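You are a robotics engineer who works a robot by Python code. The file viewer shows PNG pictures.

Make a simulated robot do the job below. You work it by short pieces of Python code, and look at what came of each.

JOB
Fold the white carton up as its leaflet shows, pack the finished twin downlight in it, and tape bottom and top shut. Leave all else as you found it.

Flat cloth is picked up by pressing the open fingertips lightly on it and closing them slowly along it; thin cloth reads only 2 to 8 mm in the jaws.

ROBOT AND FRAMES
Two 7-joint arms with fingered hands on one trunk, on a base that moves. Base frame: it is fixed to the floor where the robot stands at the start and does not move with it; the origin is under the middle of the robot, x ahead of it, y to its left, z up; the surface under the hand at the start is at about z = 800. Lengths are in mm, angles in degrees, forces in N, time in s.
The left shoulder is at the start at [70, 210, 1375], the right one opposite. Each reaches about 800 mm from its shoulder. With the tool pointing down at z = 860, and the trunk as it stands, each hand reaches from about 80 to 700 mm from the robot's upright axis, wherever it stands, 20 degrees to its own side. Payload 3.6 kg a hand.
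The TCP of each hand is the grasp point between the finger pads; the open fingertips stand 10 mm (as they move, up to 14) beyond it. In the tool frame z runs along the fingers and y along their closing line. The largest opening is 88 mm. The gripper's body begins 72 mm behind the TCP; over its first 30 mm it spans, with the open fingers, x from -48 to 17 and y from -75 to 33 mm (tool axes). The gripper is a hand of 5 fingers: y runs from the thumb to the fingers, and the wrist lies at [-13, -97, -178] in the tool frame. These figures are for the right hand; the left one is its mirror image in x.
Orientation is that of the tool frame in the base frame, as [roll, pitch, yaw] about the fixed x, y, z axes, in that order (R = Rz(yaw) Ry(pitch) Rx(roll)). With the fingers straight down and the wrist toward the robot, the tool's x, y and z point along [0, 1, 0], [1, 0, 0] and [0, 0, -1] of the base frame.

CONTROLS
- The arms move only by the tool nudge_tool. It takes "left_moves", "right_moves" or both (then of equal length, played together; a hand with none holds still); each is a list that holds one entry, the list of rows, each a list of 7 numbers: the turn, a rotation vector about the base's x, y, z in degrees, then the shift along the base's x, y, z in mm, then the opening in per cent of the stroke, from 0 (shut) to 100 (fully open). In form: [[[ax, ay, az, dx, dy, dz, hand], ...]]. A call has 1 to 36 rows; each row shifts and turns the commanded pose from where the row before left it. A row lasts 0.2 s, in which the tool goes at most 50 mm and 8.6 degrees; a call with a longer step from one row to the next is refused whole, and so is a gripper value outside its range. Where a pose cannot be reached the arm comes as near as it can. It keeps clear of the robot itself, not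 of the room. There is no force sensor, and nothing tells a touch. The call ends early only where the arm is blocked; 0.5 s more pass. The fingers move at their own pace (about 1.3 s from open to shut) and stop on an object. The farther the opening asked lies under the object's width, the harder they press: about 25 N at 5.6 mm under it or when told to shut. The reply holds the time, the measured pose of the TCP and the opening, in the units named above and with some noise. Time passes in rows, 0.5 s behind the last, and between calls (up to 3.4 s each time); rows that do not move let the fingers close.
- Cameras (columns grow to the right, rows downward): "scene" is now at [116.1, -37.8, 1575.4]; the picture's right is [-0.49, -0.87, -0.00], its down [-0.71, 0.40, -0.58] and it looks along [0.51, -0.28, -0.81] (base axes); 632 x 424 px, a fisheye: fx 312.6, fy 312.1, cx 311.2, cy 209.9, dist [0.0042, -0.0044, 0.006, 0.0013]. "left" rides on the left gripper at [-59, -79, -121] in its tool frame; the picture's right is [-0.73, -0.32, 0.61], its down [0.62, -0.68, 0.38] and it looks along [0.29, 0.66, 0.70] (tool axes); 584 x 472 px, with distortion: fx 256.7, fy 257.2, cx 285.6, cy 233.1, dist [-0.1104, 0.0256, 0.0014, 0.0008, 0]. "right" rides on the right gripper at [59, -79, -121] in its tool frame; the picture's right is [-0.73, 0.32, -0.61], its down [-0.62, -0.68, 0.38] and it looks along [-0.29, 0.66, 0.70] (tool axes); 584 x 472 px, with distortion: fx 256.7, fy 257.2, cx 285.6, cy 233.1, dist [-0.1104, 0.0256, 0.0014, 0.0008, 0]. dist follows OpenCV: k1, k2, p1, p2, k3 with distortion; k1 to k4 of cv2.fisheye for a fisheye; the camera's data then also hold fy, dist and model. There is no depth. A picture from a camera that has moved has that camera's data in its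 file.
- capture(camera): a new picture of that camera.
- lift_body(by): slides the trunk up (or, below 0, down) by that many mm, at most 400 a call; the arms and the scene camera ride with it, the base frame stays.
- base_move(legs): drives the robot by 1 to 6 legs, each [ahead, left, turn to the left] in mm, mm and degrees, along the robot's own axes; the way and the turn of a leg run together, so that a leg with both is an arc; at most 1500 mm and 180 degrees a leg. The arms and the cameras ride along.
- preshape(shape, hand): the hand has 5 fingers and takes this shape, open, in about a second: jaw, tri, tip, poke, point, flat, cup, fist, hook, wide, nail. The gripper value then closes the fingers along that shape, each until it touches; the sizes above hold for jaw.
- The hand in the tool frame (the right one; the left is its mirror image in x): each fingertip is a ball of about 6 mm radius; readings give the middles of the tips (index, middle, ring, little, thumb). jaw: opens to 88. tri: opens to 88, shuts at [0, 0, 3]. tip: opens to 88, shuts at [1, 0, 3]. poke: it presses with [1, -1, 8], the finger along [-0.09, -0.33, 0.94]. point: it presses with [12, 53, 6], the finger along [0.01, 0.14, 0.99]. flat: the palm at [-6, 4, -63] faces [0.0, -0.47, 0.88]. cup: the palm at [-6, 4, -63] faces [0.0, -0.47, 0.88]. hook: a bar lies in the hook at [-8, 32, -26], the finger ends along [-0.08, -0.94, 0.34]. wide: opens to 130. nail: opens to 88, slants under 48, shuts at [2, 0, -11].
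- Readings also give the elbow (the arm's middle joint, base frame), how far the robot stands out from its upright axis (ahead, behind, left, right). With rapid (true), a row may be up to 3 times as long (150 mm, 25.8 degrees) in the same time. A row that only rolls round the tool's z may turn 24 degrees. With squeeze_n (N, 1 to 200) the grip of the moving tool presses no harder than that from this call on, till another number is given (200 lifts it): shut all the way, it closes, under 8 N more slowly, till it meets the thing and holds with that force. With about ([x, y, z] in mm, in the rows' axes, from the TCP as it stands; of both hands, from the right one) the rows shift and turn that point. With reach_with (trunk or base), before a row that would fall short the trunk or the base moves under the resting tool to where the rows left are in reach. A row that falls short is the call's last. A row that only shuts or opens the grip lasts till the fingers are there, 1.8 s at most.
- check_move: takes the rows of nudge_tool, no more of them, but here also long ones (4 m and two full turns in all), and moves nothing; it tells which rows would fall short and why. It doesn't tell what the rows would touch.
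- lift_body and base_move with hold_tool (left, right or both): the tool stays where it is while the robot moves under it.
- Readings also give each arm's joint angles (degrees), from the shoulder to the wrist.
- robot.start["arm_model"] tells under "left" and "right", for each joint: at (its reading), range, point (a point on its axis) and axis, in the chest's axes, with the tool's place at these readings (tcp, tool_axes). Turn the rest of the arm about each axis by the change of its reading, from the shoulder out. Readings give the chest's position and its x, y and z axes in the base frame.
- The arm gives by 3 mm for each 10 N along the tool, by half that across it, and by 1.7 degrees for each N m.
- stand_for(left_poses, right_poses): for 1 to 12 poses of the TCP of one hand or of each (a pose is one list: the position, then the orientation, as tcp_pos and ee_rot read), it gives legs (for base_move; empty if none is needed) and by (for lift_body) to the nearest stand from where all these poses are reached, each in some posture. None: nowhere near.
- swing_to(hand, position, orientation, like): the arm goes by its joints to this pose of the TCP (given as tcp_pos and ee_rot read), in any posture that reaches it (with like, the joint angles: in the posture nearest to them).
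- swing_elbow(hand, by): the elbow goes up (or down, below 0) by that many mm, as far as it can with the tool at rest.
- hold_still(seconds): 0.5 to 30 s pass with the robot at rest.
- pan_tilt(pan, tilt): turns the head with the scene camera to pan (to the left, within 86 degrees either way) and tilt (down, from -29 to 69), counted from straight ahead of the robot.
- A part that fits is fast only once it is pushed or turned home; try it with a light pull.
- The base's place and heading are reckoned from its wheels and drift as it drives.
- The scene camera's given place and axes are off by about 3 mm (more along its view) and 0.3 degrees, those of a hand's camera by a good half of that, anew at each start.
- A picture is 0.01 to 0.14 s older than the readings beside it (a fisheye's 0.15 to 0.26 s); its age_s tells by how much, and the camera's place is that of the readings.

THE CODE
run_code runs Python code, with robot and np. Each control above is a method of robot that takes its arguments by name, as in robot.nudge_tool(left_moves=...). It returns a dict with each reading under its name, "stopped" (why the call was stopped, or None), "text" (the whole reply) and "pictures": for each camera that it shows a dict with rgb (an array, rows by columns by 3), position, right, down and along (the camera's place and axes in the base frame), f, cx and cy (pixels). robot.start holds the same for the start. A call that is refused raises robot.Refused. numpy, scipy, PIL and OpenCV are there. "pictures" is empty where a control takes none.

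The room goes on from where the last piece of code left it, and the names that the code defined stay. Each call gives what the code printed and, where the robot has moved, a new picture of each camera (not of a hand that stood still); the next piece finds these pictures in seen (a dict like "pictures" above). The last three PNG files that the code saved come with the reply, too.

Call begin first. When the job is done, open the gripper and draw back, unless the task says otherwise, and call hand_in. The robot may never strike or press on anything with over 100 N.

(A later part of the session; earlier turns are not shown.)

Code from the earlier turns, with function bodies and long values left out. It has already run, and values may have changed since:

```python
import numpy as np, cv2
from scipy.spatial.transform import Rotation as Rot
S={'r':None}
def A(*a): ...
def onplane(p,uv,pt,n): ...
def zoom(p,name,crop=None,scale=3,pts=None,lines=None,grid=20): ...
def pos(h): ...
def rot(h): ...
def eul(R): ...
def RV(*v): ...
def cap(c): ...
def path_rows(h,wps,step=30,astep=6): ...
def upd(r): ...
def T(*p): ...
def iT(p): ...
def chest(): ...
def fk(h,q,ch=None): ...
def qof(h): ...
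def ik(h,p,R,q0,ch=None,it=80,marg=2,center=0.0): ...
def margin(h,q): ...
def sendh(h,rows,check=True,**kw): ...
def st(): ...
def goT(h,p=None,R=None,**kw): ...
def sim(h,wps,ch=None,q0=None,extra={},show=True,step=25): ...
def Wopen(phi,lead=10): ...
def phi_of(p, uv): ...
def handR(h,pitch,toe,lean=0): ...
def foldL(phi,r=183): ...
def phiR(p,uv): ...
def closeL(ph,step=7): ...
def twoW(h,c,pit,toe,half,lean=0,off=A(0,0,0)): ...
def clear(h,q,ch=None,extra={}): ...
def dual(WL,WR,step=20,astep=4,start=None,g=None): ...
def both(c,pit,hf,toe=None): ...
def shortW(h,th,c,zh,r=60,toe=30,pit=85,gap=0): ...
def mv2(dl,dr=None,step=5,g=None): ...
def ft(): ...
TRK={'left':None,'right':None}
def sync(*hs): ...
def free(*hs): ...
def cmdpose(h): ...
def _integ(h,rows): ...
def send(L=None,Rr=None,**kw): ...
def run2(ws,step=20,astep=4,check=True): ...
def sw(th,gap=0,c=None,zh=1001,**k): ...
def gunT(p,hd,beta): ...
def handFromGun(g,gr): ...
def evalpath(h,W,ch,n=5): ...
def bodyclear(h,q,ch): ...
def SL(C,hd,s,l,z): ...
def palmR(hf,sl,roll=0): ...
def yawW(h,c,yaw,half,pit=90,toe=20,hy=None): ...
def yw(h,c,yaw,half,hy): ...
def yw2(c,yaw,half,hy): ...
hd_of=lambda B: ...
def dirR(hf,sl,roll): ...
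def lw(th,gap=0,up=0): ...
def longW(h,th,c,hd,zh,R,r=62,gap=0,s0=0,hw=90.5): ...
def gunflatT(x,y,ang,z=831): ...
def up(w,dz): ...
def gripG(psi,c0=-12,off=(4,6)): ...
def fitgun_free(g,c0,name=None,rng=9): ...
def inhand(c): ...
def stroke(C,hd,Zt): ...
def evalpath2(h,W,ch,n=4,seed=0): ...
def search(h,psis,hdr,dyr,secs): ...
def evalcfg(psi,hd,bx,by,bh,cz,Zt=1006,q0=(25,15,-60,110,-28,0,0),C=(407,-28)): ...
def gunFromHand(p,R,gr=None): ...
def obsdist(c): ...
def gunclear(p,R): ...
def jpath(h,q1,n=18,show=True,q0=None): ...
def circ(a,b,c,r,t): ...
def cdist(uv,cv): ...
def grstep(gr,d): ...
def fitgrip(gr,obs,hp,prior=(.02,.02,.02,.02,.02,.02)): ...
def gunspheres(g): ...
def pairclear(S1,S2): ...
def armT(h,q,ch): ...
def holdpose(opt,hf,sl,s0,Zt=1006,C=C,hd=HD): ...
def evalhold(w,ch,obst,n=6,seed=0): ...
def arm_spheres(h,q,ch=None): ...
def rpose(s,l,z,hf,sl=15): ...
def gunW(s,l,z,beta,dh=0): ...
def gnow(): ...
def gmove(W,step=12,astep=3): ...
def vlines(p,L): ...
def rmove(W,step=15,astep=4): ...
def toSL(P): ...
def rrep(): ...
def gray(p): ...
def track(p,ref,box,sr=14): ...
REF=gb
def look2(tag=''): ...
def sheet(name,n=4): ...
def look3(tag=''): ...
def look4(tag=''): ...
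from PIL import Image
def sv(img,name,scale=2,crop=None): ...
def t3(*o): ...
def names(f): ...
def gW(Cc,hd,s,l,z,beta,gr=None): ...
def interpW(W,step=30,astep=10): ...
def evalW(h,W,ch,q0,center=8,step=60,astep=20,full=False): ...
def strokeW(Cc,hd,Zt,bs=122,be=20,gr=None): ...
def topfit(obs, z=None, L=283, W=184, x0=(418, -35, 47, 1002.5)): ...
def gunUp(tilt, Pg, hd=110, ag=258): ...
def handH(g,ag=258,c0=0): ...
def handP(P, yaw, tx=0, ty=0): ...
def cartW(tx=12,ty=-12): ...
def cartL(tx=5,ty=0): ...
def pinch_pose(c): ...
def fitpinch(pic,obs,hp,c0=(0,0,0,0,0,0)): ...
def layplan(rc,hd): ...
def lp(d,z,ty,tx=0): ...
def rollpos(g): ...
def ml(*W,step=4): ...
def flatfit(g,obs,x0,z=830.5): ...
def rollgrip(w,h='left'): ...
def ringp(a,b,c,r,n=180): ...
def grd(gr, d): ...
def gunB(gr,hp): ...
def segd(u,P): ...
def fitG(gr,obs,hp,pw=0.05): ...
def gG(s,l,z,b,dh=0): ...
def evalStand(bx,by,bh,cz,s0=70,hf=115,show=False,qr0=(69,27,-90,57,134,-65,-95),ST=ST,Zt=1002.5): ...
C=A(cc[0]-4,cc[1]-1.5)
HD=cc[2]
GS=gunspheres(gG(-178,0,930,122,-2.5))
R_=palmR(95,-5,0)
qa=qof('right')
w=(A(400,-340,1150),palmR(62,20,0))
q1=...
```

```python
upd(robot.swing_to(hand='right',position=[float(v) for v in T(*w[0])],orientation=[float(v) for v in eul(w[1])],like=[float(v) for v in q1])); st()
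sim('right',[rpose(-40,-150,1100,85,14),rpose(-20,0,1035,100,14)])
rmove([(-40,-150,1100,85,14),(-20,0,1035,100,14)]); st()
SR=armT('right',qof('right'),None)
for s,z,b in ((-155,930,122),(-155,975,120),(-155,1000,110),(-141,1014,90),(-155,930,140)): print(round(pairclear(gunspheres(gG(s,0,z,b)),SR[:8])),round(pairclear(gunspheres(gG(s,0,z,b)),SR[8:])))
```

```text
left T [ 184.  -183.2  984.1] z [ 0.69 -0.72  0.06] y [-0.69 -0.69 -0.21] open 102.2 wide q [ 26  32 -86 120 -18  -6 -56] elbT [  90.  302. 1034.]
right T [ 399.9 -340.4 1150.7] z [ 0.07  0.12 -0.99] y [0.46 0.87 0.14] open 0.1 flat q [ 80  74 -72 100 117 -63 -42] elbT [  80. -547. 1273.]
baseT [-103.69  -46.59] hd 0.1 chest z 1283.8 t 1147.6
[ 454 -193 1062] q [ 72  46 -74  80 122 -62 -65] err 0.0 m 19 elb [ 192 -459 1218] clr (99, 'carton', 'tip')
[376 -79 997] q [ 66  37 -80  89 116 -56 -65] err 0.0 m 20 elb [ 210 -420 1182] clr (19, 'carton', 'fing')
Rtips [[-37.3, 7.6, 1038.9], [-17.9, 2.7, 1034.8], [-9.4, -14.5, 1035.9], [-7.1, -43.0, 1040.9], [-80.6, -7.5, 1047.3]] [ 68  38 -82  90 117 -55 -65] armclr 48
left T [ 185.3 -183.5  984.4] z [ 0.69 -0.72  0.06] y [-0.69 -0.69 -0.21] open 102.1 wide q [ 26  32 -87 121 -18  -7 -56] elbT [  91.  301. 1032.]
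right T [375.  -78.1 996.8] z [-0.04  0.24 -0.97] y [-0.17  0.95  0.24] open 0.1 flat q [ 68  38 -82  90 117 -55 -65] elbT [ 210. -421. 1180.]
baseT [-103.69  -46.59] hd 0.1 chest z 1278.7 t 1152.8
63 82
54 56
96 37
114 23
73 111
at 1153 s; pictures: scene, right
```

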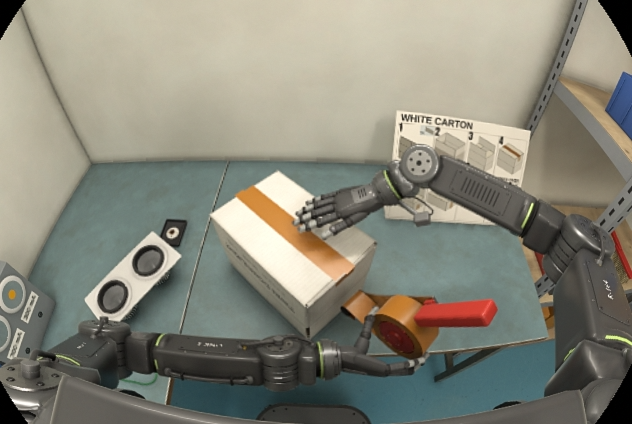

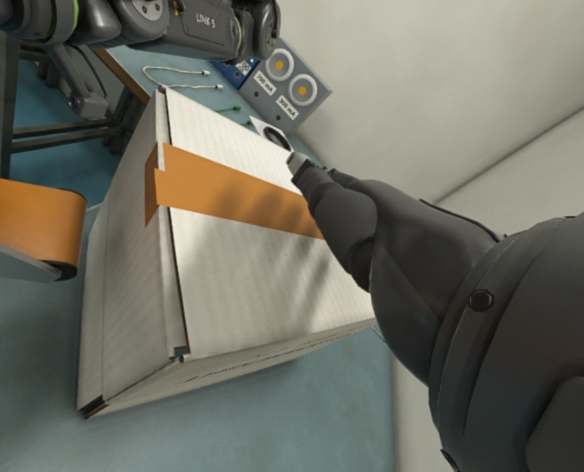

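```python
sync('left','right')
def defl(h,n=3):
    P=[];Rv=[]
    for i in range(n):
        if i: upd(robot.hold_still(seconds=0.5)) if False else upd(robot.capture(camera='left'))
        P.append(iT(pos(h))-iT(TRK[h][0])); Rv.append(iT(Rot.from_matrix(rot(h)@TRK[h][1].T).as_rotvec(degrees=True)))
    M=RV(0,0,-HD); return M@np.mean(P,0),M@np.mean(Rv,0)
def rollerpx(g):
    # left edge of the black roller end and the blade's top corner in the left picture
    return track(g,REF,(478,292,512,345),25)
ims=[]
def shot(tag,cropR=(0,100,260,330),cropL=(384,240,584,440)):
    gl_=cap('left'); gr_=cap('right')
    a=np.array(Image.fromarray(gl_['rgb']).crop(cropL).resize((300,300),Image.LANCZOS)); b=np.array(Image.fromarray(gr_['rgb']).crop(cropR).resize((340,300),Image.LANCZOS))
    im=np.hstack([a,b]); cv2.putText(im,tag,(5,20),0,0.6,(0,255,255),2); ims.append(im); return gl_,gr_
def showims(name,n=2):
    L=list(ims)
    while len(L)%n: L.append(np.zeros_like(L[0]))
    Image.fromarray(np.vstack([np.hstack(L[i:i+n]) for i in range(0,len(L),n)])).save(name); ims.clear()
def gs(s,l,z,b,dh=0,step=4,astep=2,pic=True,**kw):
    w=gunW(s,l,z,b,dh); sendh('left',path_rows('left',[(T(*w[0]),w[1])],step=step,astep=astep))
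    tag='%g %g %g'%(s,z,b)
    if pic: gl_,gr_=shot(tag,**kw)
    else: gl_=cap('left')
    dp,dr=defl('left'); px=rollerpx(gl_)
    print(tag,'dp',np.round(dp-D0[0],1),'rot',np.round(dr-D0[1],2),'px',px,'open',S['r']['left_opening'])
    return dp-D0[0],dr-D0[1],px
rmove([(0,5,1015,100,14)]); rmove([(0,5,997,100,14)],step=5)
print('right',defl('right'))
REF=cap('left'); D0=(np.zeros(3),np.zeros(3))
gs(-170,0,928,122,-2.5); D0=defl('left',6); REF=cap('left'); print(D0)
for s in (-164,-160,-158,-156): 
    dp,dr,px=gs(s,0,928,122,-2.5)
    if abs(dp[0])>2 or abs(dr[1])>0.9: break
showims('a.png')
```

```text
Rtips [[-17.1, 10.6, 1018.5], [2.2, 5.7, 1014.4], [10.7, -11.5, 1015.5], [13.0, -40.0, 1020.4], [-60.5, -4.5, 1027.0]] [ 66  33 -82  85 117 -54 -67] armclr 33
Rtips [[-18.1, 9.5, 1007.9], [2.5, 5.1, 1008.5], [10.7, -13.0, 1007.7], [11.9, -42.3, 1008.4], [-61.6, -6.6, 1014.3]] [ 64  33 -81  83 117 -54 -70] armclr 30
right (array([-0.18, -1.67,  3.92]), array([ 1.  , -0.79, -0.1 ]))
-170 928 122 dp [0.7 0.7 1.1] rot [ 0.02  0.08 -0.07] px (0.2, -0.4, 0.99) open 102.1
(array([0.67, 0.68, 1.08]), array([ 0.02,  0.08, -0.07]))
-164 928 122 dp [-0.3 -0.3 -2.3] rot [-0.  0. -0.] px (-0.2, -0.0, 0.99) open 102.1
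-160 928 122 dp [-1.4  0.8 -1.5] rot [ 0.  0. -0.] px (-0.3, 0.1, 0.99) open 102.1
-158 928 122 dp [-3.  -0.3 -0.2] rot [ 0.  0. -0.] px (-0.3, 0.1, 0.98) open 102.1
at 1160 s; pictures: scene, right, left, a.png
```

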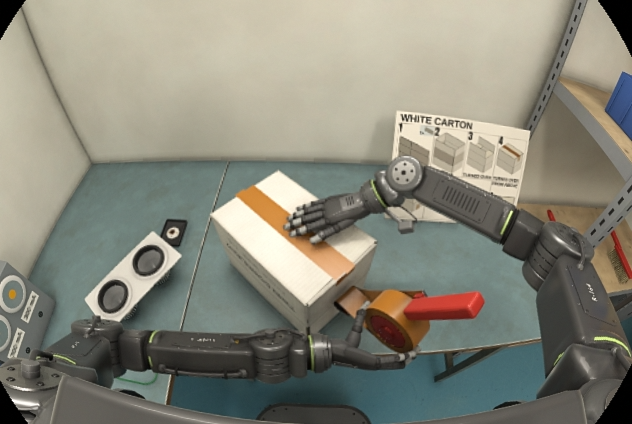

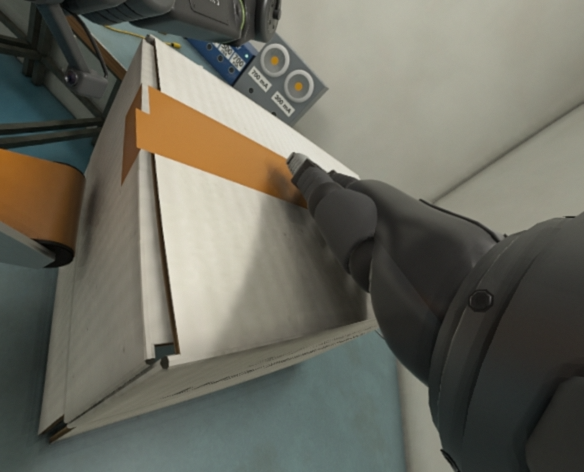

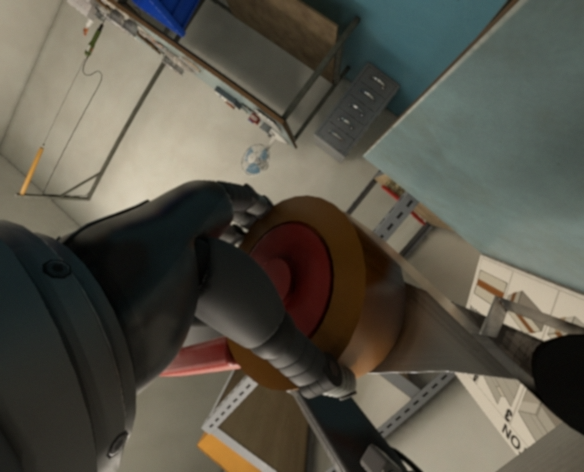

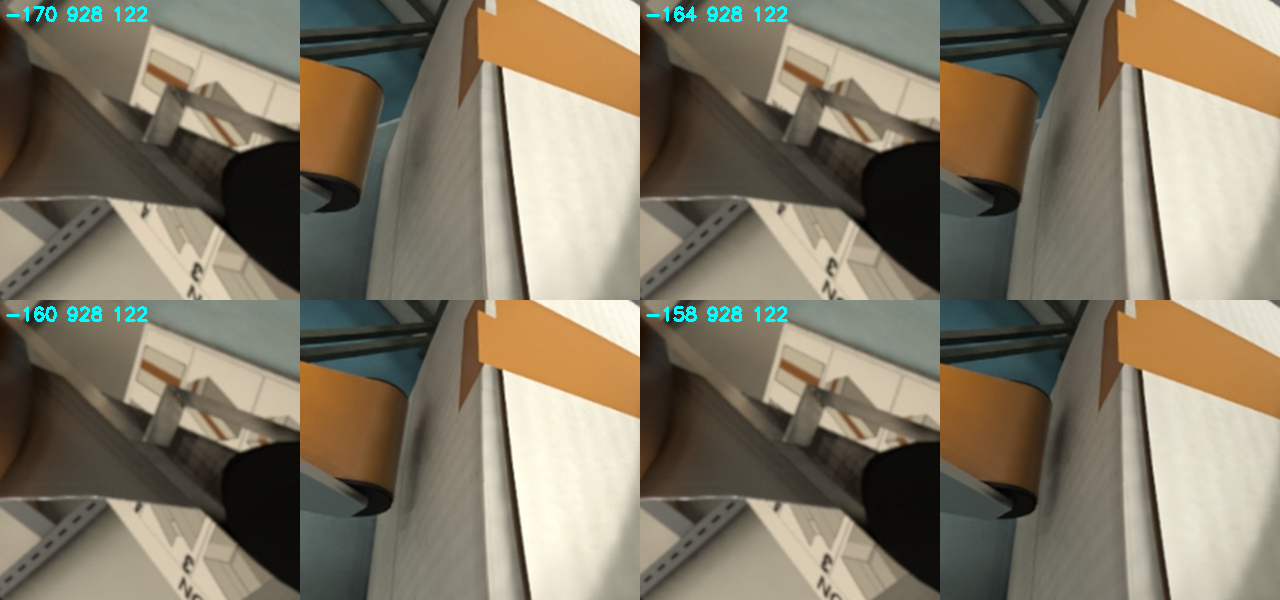

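```python
for s in (-156,-154,-152,-150,-148,-146):
    dp,dr,px=gs(s,0,928,122,-2.5)
    if np.linalg.norm(dr)>0.55 or np.hypot(px[0],px[1])>6: break
showims('a.png')
```

```text
-156 928 122 dp [-2.  -0.2 -1.7] rot [ 0.  0. -0.] px (-0.3, 0.1, 0.98) open 102.1
-154 928 122 dp [-1.8  0.3 -0.6] rot [ 0.  0. -0.] px (-0.3, 0.1, 0.98) open 102.1
-152 928 122 dp [-1.1  0.  -1.7] rot [ 0.02  0.1  -0.  ] px (-1.1, -1.5, 0.97) open 102.1
-150 928 122 dp [-2.6  0.3 -1.2] rot [-0.16  0.18 -0.02] px (-1.2, -3.8, 0.98) open 101.5
-148 928 122 dp [-6.1  0.7  0.4] rot [-0.13  0.49 -0.13] px (-1.0, -4.2, 0.98) open 101.6
-146 928 122 dp [-6.6  0.6 -0.5] rot [-0.17  0.73 -0.15] px (-1.5, -5.1, 0.97) open 102.2
at 1165 s; pictures: scene, left, a.png
```

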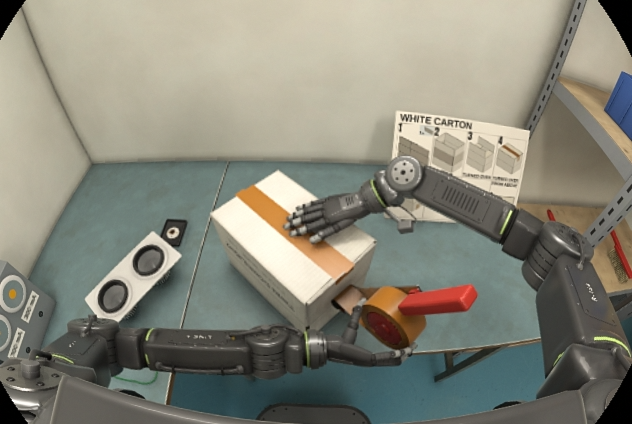

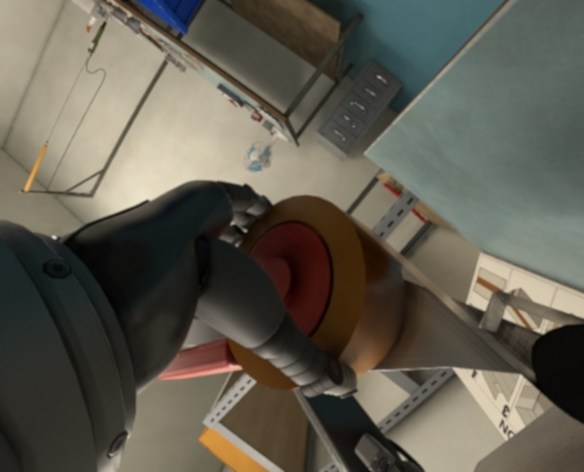

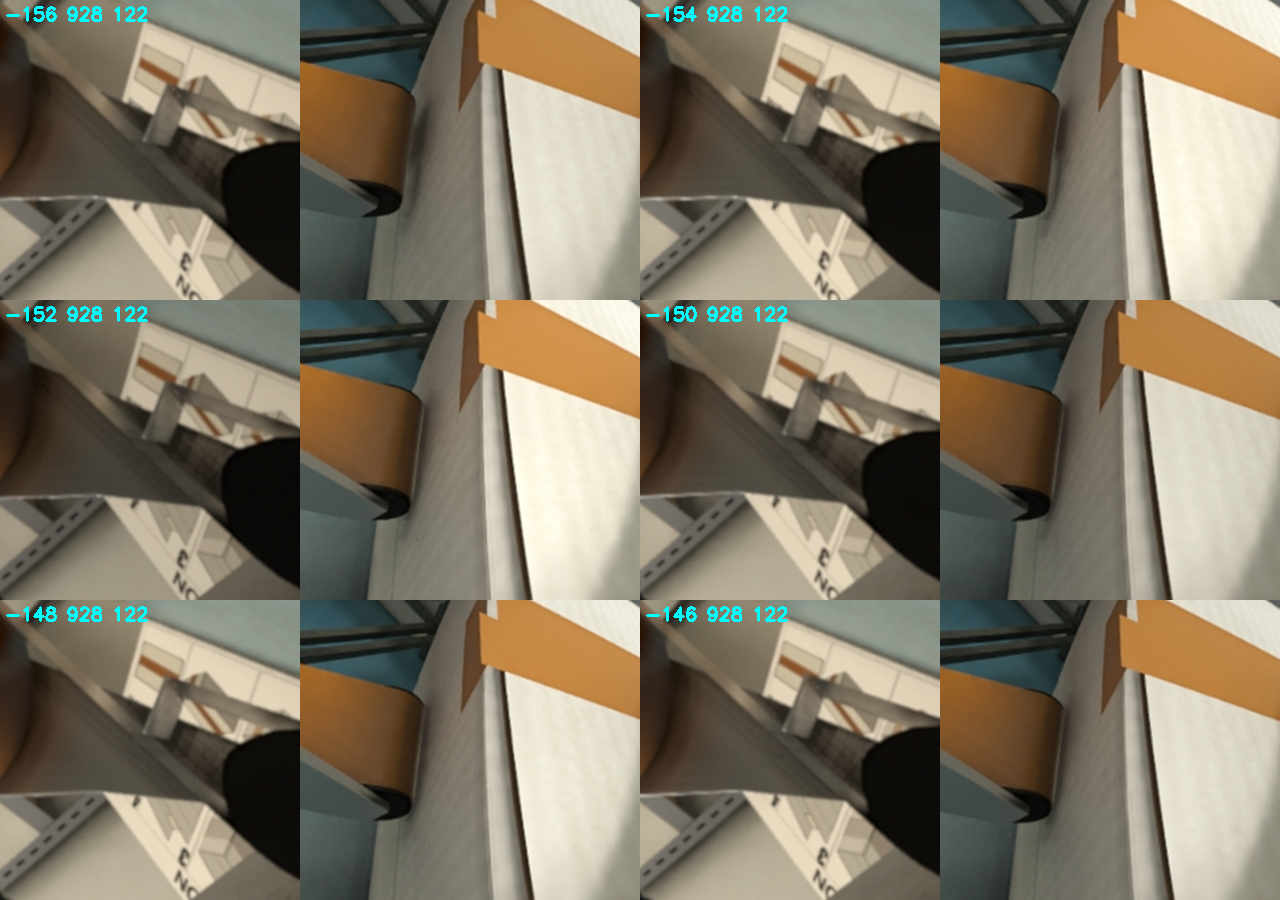

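```python
for z in (936,946):
    dp,dr,px=gs(-147,0,z,122,-2.5)
    if np.linalg.norm(dr)>1.5 or np.hypot(px[0],px[1])>14: break
showims('a.png')
```

```text
-147 936 122 dp [-2.8  0.8  0.3] rot [-0.09  0.8  -0.14] px (0.1, -7.9, 0.96) open 102.2
-147 946 122 dp [-4.8  0.2 -1. ] rot [-0.09  0.8  -0.04] px (1.3, -8.4, 0.97) open 102.3
at 1167 s; pictures: scene, left, a.png
```

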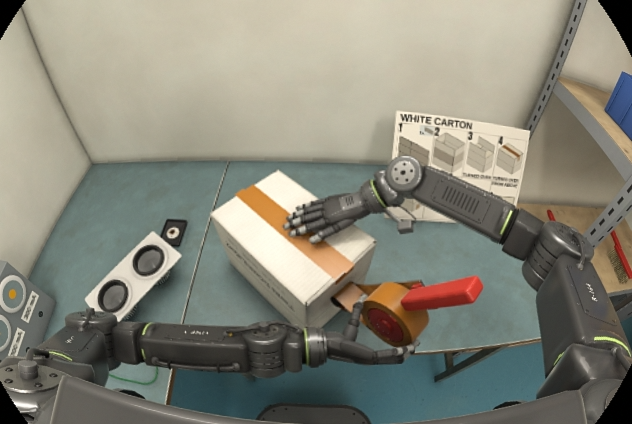

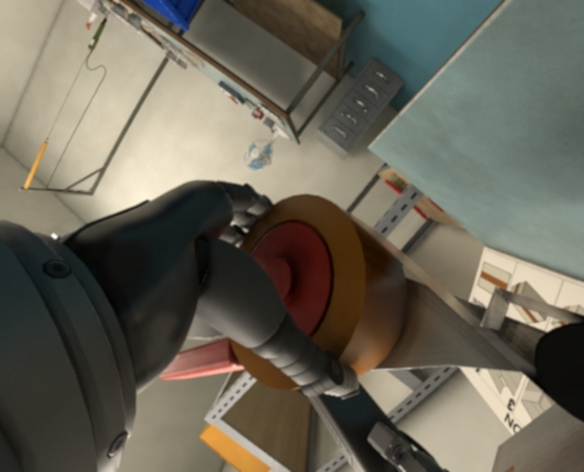

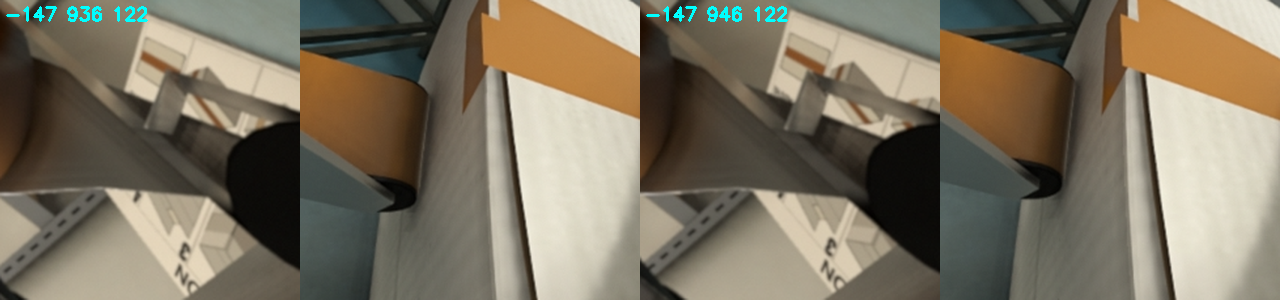

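```python
p=cap('scene');g=cap('left');r_=cap('right')
zoom(p,'a.png',crop=(300,250,420,350),scale=9,grid=20,lines=None)
zoom(g,'b.png',crop=(444,260,584,460),scale=5,grid=20)
zoom(r_,'c.png',crop=(0,100,200,330),scale=5,grid=20)
print(S['r']['text'][:1500])
```

```text
taken
at 1167 s; pictures: a.png, b.png, c.png
```

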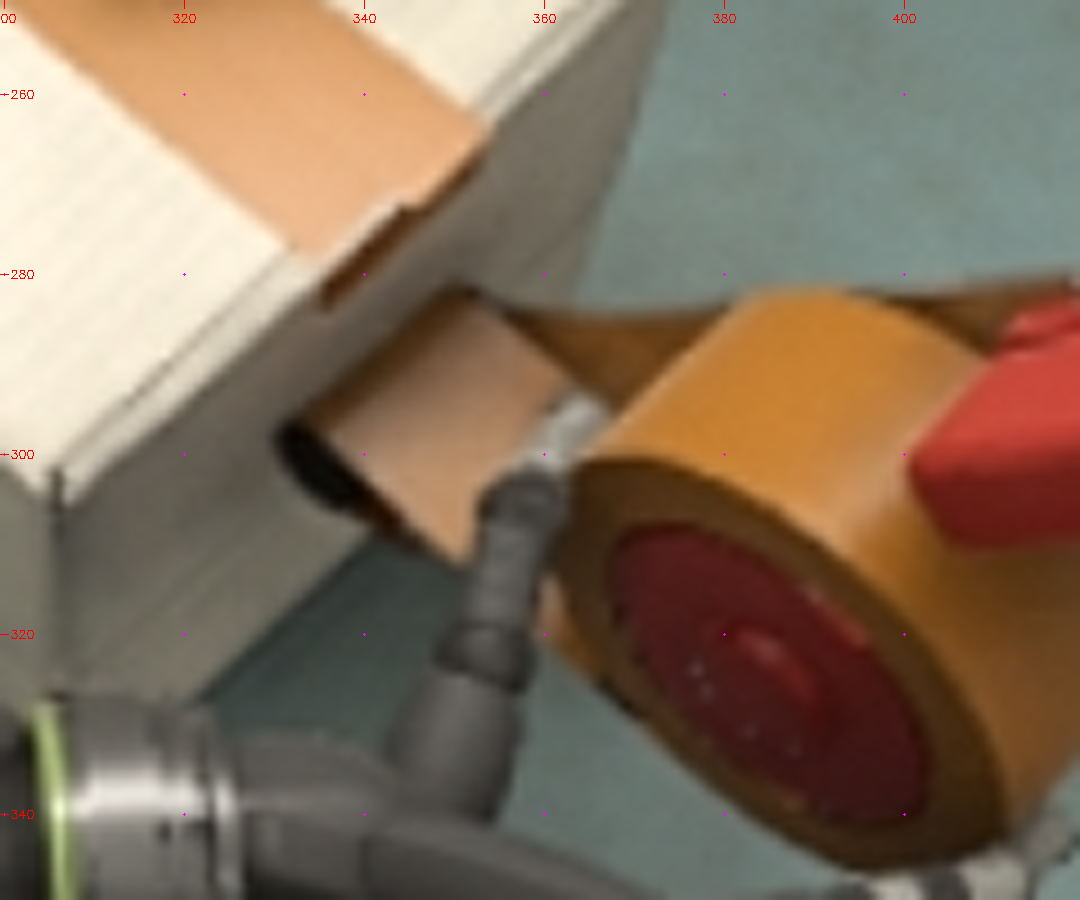

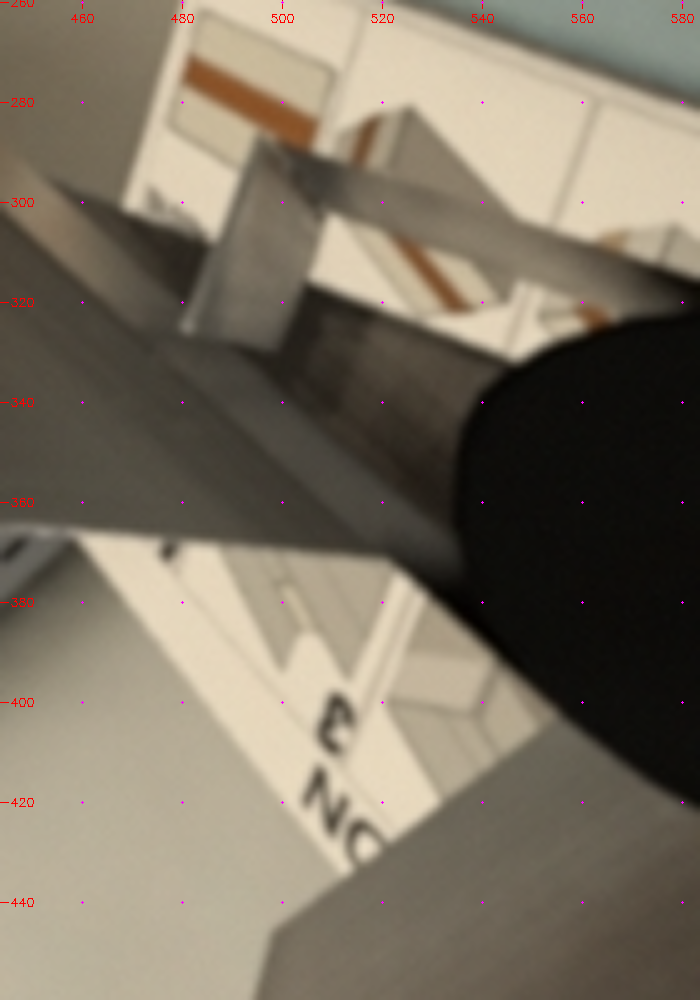

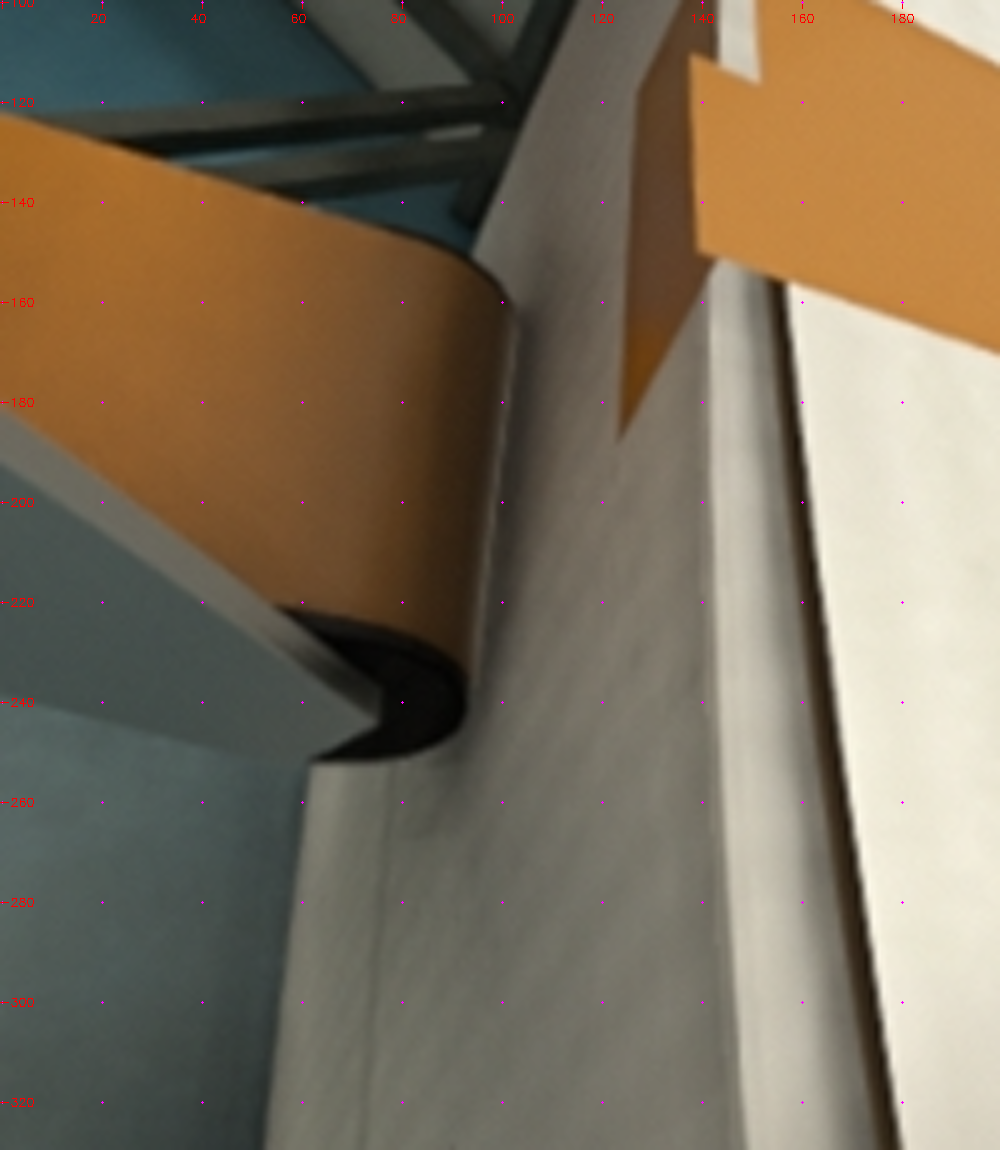

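```python
gs(-160,0,940,122,-2.5,pic=False)
q=qof('left');SR=armT('right',qof('right'),None)
for b in (135,150,165,180):
    w=gunW(-153,0,930,b,-2.5); q,e=ik('left',T(*w[0]),w[1],q); print(b,np.round(q),round(e,1),round(margin('left',q)),round(bodyclear('left',q,chest())),round(pairclear(gunspheres(gG(-153,0,930,b)),SR)),clear('left',q)[:2],gunclear(T(*w[0]),w[1]))
gs(-160,0,930,150,-2.5,step=10,astep=3); D0=defl('left',1); REF=cap('left')
for s in (-155,-153,-151,-149,-147):
    dp,dr,px=gs(s,0,930,150,-2.5)
    if np.linalg.norm(dr)>0.9 or np.hypot(px[0],px[1])>8 or dp[0]<-4.5: break
showims('a.png')
```

```text
-160 940 122 dp [-2.5 -0.5 -2.5] rot [-0.28 -0.1  -0.12] px (-0.8, 13.3, 0.75) open 101.6
135 [ 33.  32. -93. 119. -21. -13. -59.] 0.0 25 48 45 [(20, 'carton', 'cam'), (110, 'table', 'cam')] (-19, 'carton', 'roller')
150 [  38.   29. -102.  117.  -22.  -24.  -65.] 0.0 27 36 88 [(20, 'carton', 'cam'), (106, 'table', 'cam')] (-19, 'carton', 'roller')
165 [  42.   25. -109.  115.  -23.  -35.  -73.] 0.0 29 26 100 [(20, 'carton', 'cam'), (74, 'table', 'hand')] (-19, 'carton', 'roller')
180 [  44.   22. -114.  111.  -23.  -44.  -80.] 0.0 33 19 100 [(19, 'carton', 'cam'), (41, 'table', 'hand')] (-19, 'carton', 'roller')
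-160 930 150 dp [-1.2  0.7 -0.8] rot [-0.16  0.1  -0.07] px (-0.1, 0.3, 0.78) open 100.8
-155 930 150 dp [-1.6 -1.1 -0.3] rot [0.21 0.07 0.07] px (-1.0, 0.8, 0.98) open 100.9
-153 930 150 dp [-2.2 -1.   0.9] rot [0.08 0.09 0.02] px (-1.3, 0.8, 0.97) open 100.9
-151 930 150 dp [-2.1 -1.4 -1.3] rot [ 0.16  0.18 -0.05] px (-3.1, 2.4, 0.96) open 100.8
-149 930 150 dp [-2.5 -0.4  1. ] rot [ 0.22  0.17 -0.13] px (-3.7, 4.5, 0.91) open 100.8
-147 930 150 dp [-6.1 -0.2  0.1] rot [ 0.11  0.29 -0.38] px (-5.0, 4.0, 0.91) open 100.6
at 1175 s; pictures: scene, left, a.png
```

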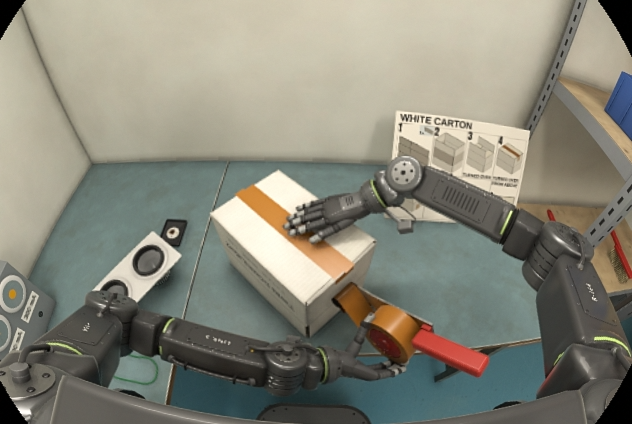

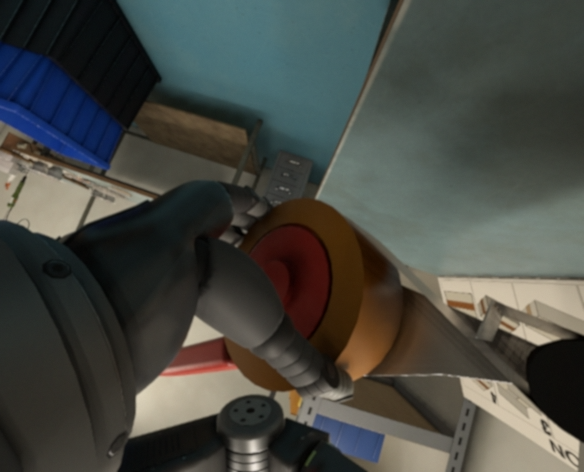

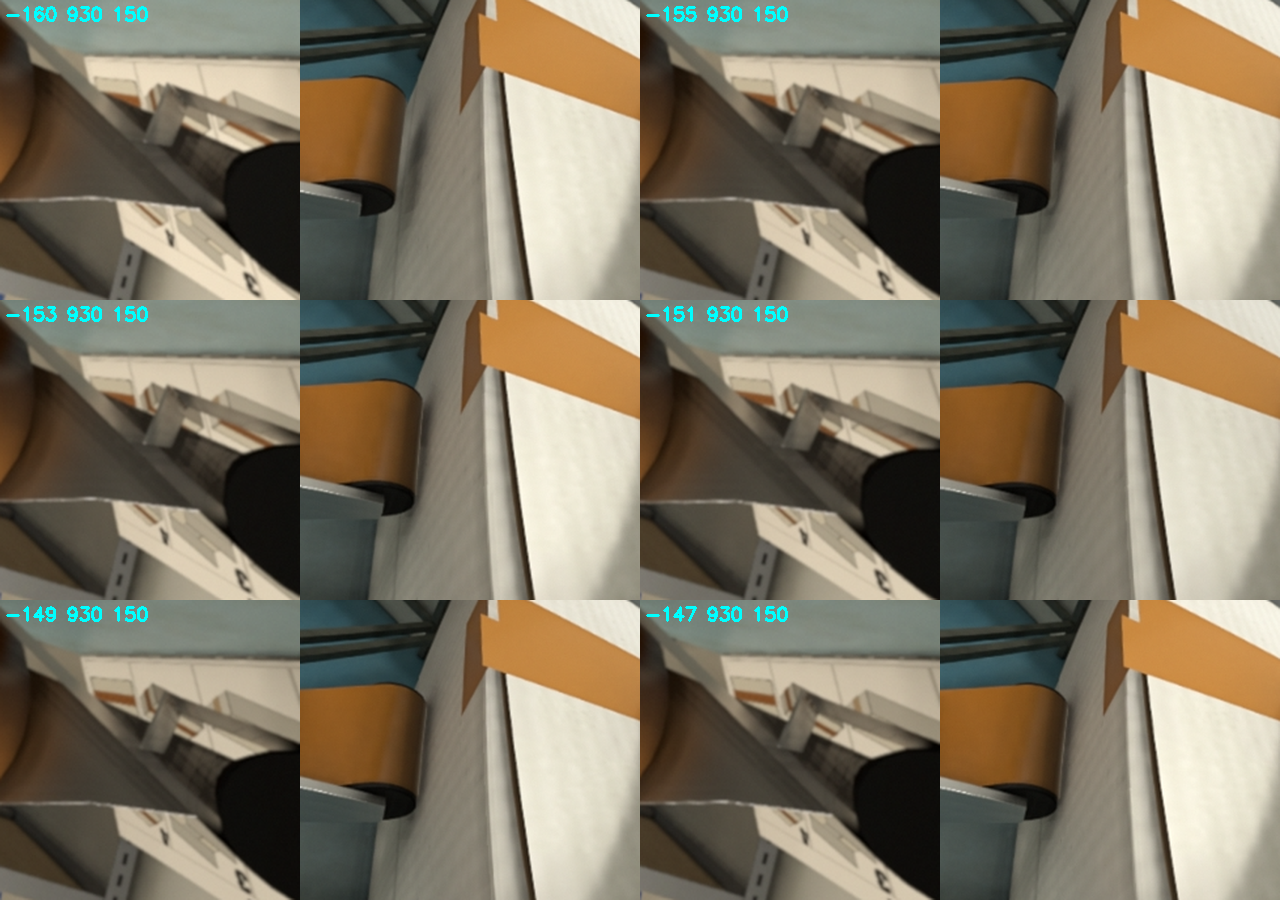

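```python
for z in (938,950):
    dp,dr,px=gs(-147,0,z,150,-2.5)
    if np.linalg.norm(dr)>1.5 or np.hypot(px[0],px[1])>14: break
showims('a.png')
g=cap('left'); zoom(g,'b.png',crop=(444,260,584,460),scale=4,grid=20)
```

```text
-147 938 150 dp [-3.5 -1.8 -0.4] rot [ 0.11  0.29 -0.38] px (-4.4, 4.1, 0.83) open 100.6
-147 950 150 dp [-4.  -0.2  0.8] rot [ 0.11  0.29 -0.38] px (-4.4, 4.9, 0.7) open 100.6
at 1177 s; pictures: scene, left, a.png, b.png
```

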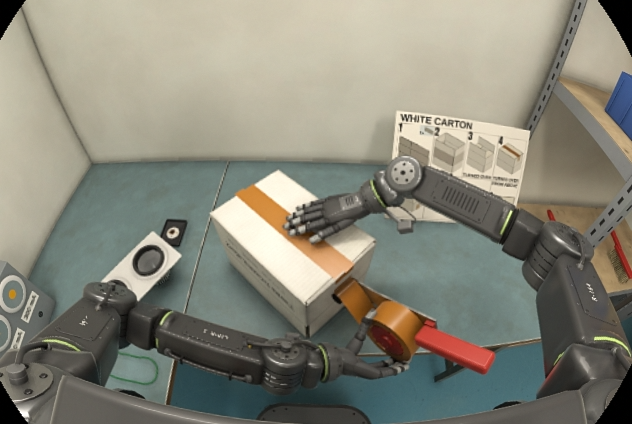

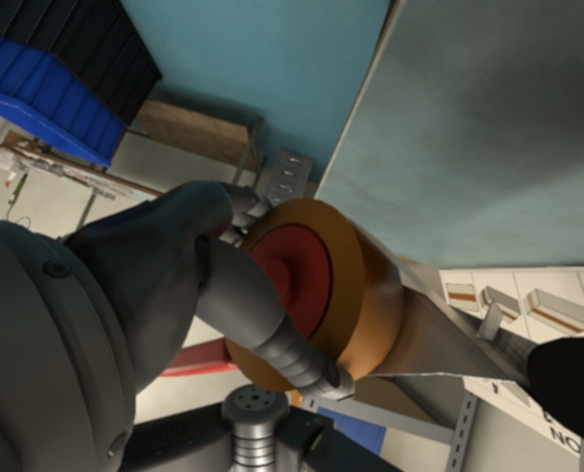

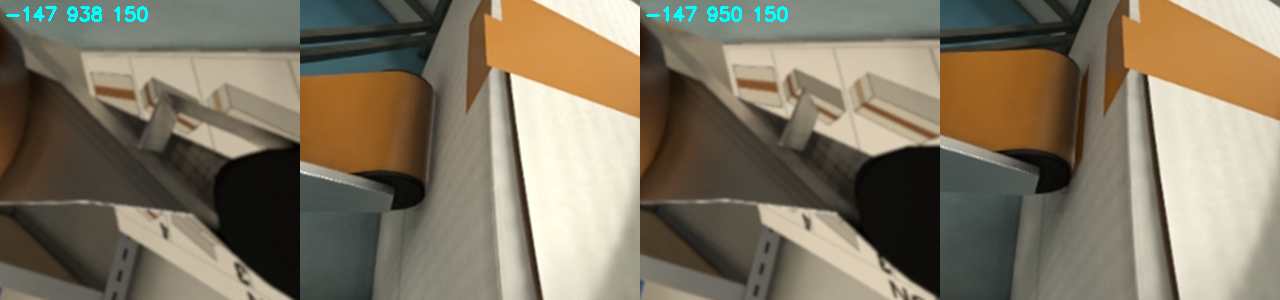

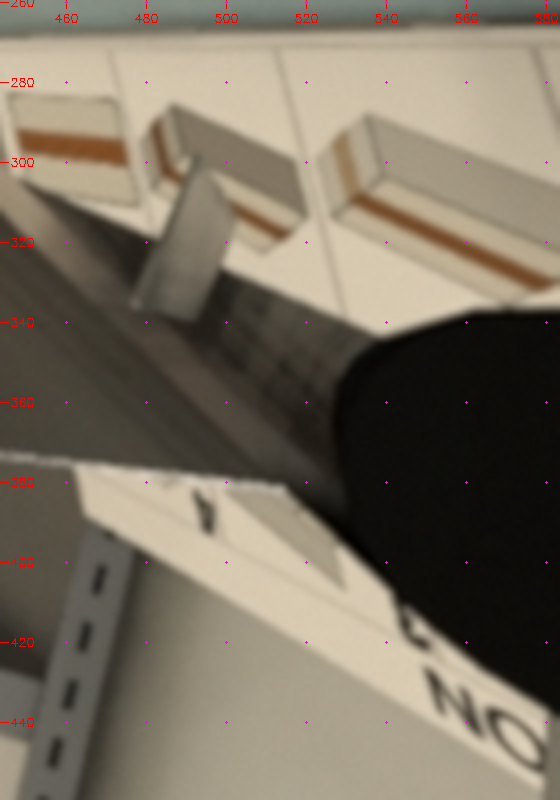

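```python
r_=cap('right'); zoom(r_,'c.png',crop=(40,90,200,280),scale=5,grid=20)
n=T(*A(np.cos(np.radians(HD-2.8)),np.sin(np.radians(HD-2.8)),0)); P0=T(*SL(C,HD,-140,0,960))
for u in ((113,153),(109,217),(124,187),(127,118),(143,153)): print(u,np.round(toSL(iT(onplane(r_,u,P0,n))),1))
q=qof('left');SR=armT('right',qof('right'),None)
for s,z,b in ((-147,975,150),(-147,1000,148),(-145,1007,125),(-141,1010,100),(-135,1011,75),(-110,1011,62)):
    w=gunW(s,0,z,b,-2.5); q,e=ik('left',T(*w[0]),w[1],q); print(s,z,b,np.round(q),round(e,1),round(margin('left',q)),round(bodyclear('left',q,chest())),round(pairclear(gunspheres(gG(s,0,z,b)),SR[:8])),round(pairclear(gunspheres(gG(s,0,z,b)),SR[8:])),clear('left',q)[:1])
```

```text
(113, 153) [[-138.2   37.4  946.7]]
(109, 217) [[-140.7  -13.4  949.5]]
(124, 187) [[-140.6  -12.9  971.1]]
(127, 118) [[-137.9   43.3  969. ]]
(143, 153) [[-140.7  -13.8  992.6]]
-147 975 150 [  45.   30. -103.  126.  -15.  -30.  -68.] 0.0 18 40 48 69 [(18, 'carton', 'cam')]
-147 1000 148 [  48.   31. -102.  130.  -11.  -32.  -67.] 0.0 14 41 19 58 [(18, 'carton', 'cam')]
-145 1007 125 [ 42.  36. -90. 132.  -9. -16. -54.] 0.0 12 62 32 44 [(18, 'carton', 'cam')]
-141 1010 100 [ 29.  40. -73. 132.  -3.   1. -41.] 0.0 12 83 84 37 [(19, 'carton', 'cam')]
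-135 1011 75 [ 18.  40. -58. 128.   8.  16. -32.] 0.0 16 95 115 39 [(20, 'carton', 'cam')]
-110 1011 62 [ 15.  41. -51. 123.  16.  25. -25.] 0.0 21 118 155 24 [(21, 'carton', 'cam')]
at 1177 s; pictures: c.png
```

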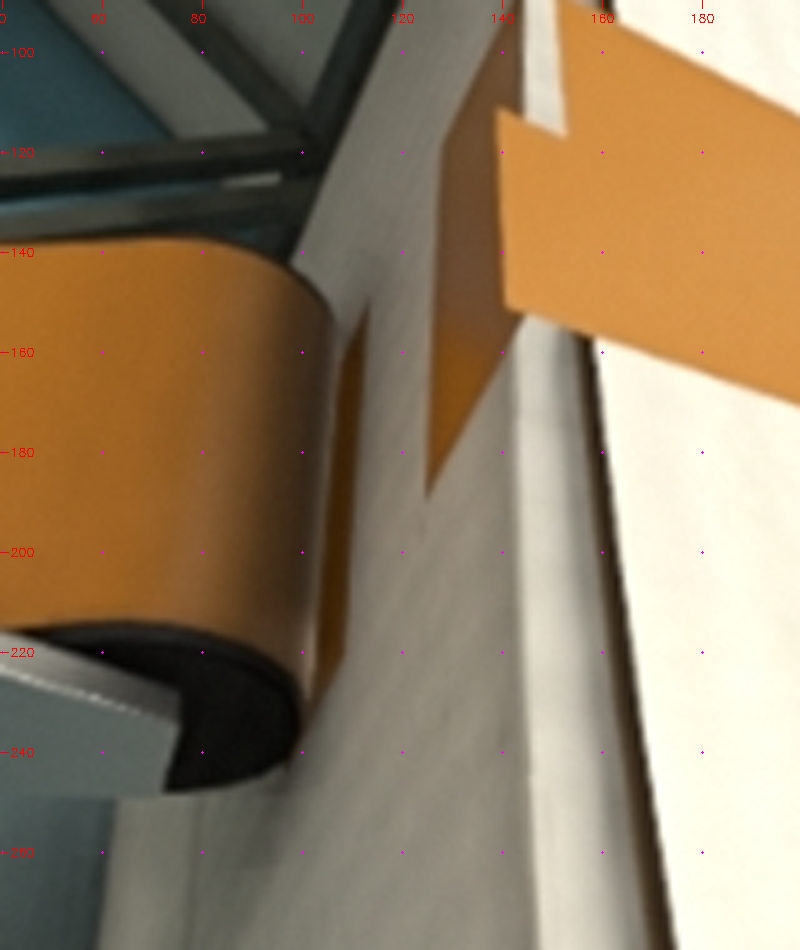

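```python
def rollerpx(g):
    im=cv2.GaussianBlur(g['rgb'].astype(np.float32).max(2),(5,5),0)
    ref=np.median(im[365:385,565:580]); m=(im<ref+9).astype(np.uint8); m[:,:495]=0
    m=cv2.morphologyEx(m,cv2.MORPH_OPEN,np.ones((9,9),np.uint8))
    n,lab=cv2.connectedComponents(m); m=lab==lab[375,572]
    ys=np.nonzero(m[:,572])[0]; xs=np.nonzero(m.any(0))[0]
    return (int(xs.min())-PX0[0],(ys.min()+ys.max())/2-PX0[1],int(ys.max()-ys.min()))
PX0=(0,0); print(rollerpx(REF),rollerpx(g)); PX0=rollerpx(REF)[:2]
def run(seq,limr=1.5,limpx=20,limp=7.5,**kw):
    for k in seq:
        dp,dr,px=gs(*k,**kw)
        if np.linalg.norm(dr)>limr or np.hypot(px[0],px[1])>limpx or np.linalg.norm(dp)>limp or S['r']['left_opening']<96: print('GUARD'); return False
    return True
run([(-147,0,962,149,-2.5),(-147,0,975,146,-2.5),(-147.5,0,992,142,-2.5),(-148.5,0,1003,132,-2)])
showims('a.png')
```

```text
(533, np.float64(380.5), 89) (527, np.float64(383.5), 89)
-147 962 149 dp [-4.5 -1.2 -1.4] rot [-0.06 -0.29 -0.24] px (-5, np.float64(2.5), 88) open 100.6
-147 975 146 dp [-4.2  0.7  0.3] rot [ 0.01  0.03 -0.46] px (-3, np.float64(-1.5), 88) open 100.5
-147.5 992 142 dp [-4.2  0.4 -0.4] rot [ 0.06  0.36 -0.22] px (-3, np.float64(-2.5), 88) open 101.5
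-148.5 1003 132 dp [-2.6  0.5 -0.7] rot [-0.25 -0.03 -0.23] px (-3, np.float64(-4.0), 89) open 101.6
at 1184 s; pictures: scene, left, a.png
```

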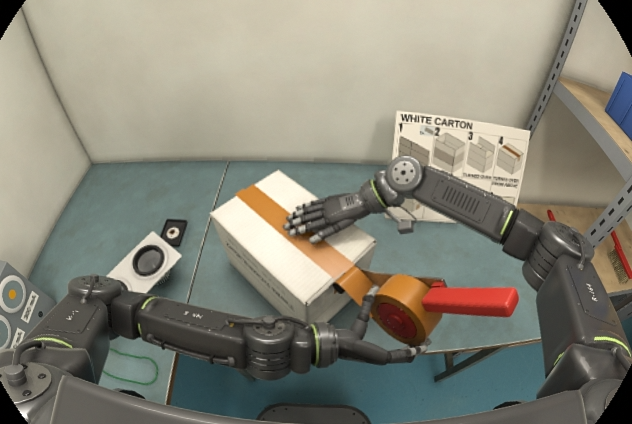

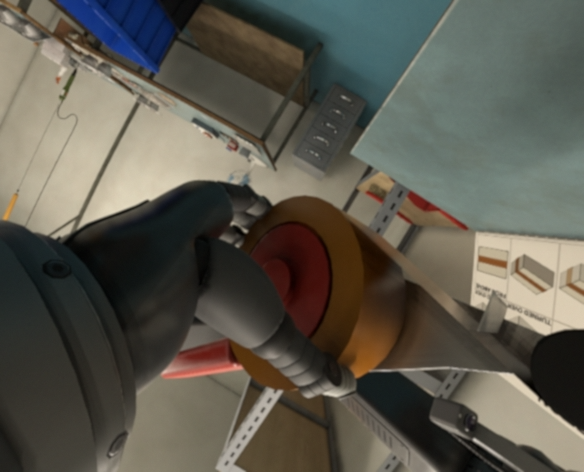

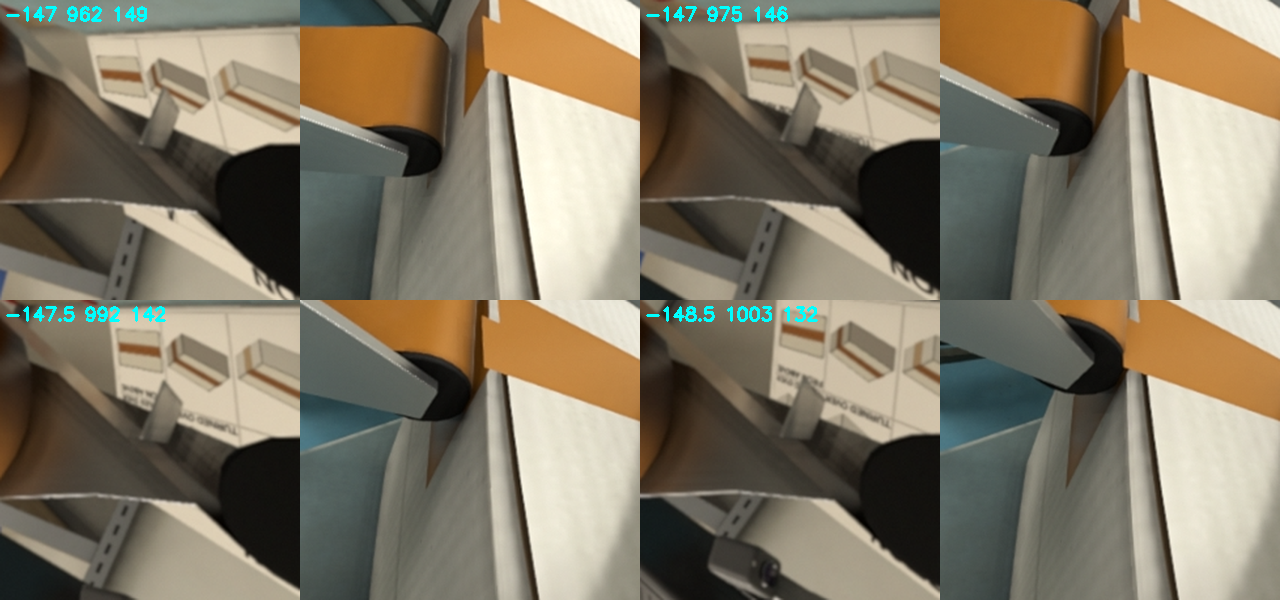

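```python
ok=run([(-147,0,1008,112,-1.5),(-143,0,1010.5,90,-1),(-136,0,1011.5,72,0),(-120,0,1011,62,0)],cropR=(60,0,320,230))
showims('a.png')
```

```text
-147 1008 112 dp [-0.8  0.  -0.8] rot [-0.26 -0.39 -0.19] px (-3, np.float64(0.0), 89) open 101.5
-143 1010.5 90 dp [-2.1  0.7  0.2] rot [-0.17 -0.28  0.05] px (-2, np.float64(-3.0), 89) open 100.9
-136 1011.5 72 dp [-3.3  0.6  0.4] rot [-0.22  0.56  0.08] px (0, np.float64(-11.5), 88) open 100.8
-120 1011 62 dp [-4.2  2.1  2. ] rot [-0.46  1.3   0.07] px (4, np.float64(-34.5), 88) open 100.6
GUARD
at 1196 s; pictures: scene, left, a.png
```

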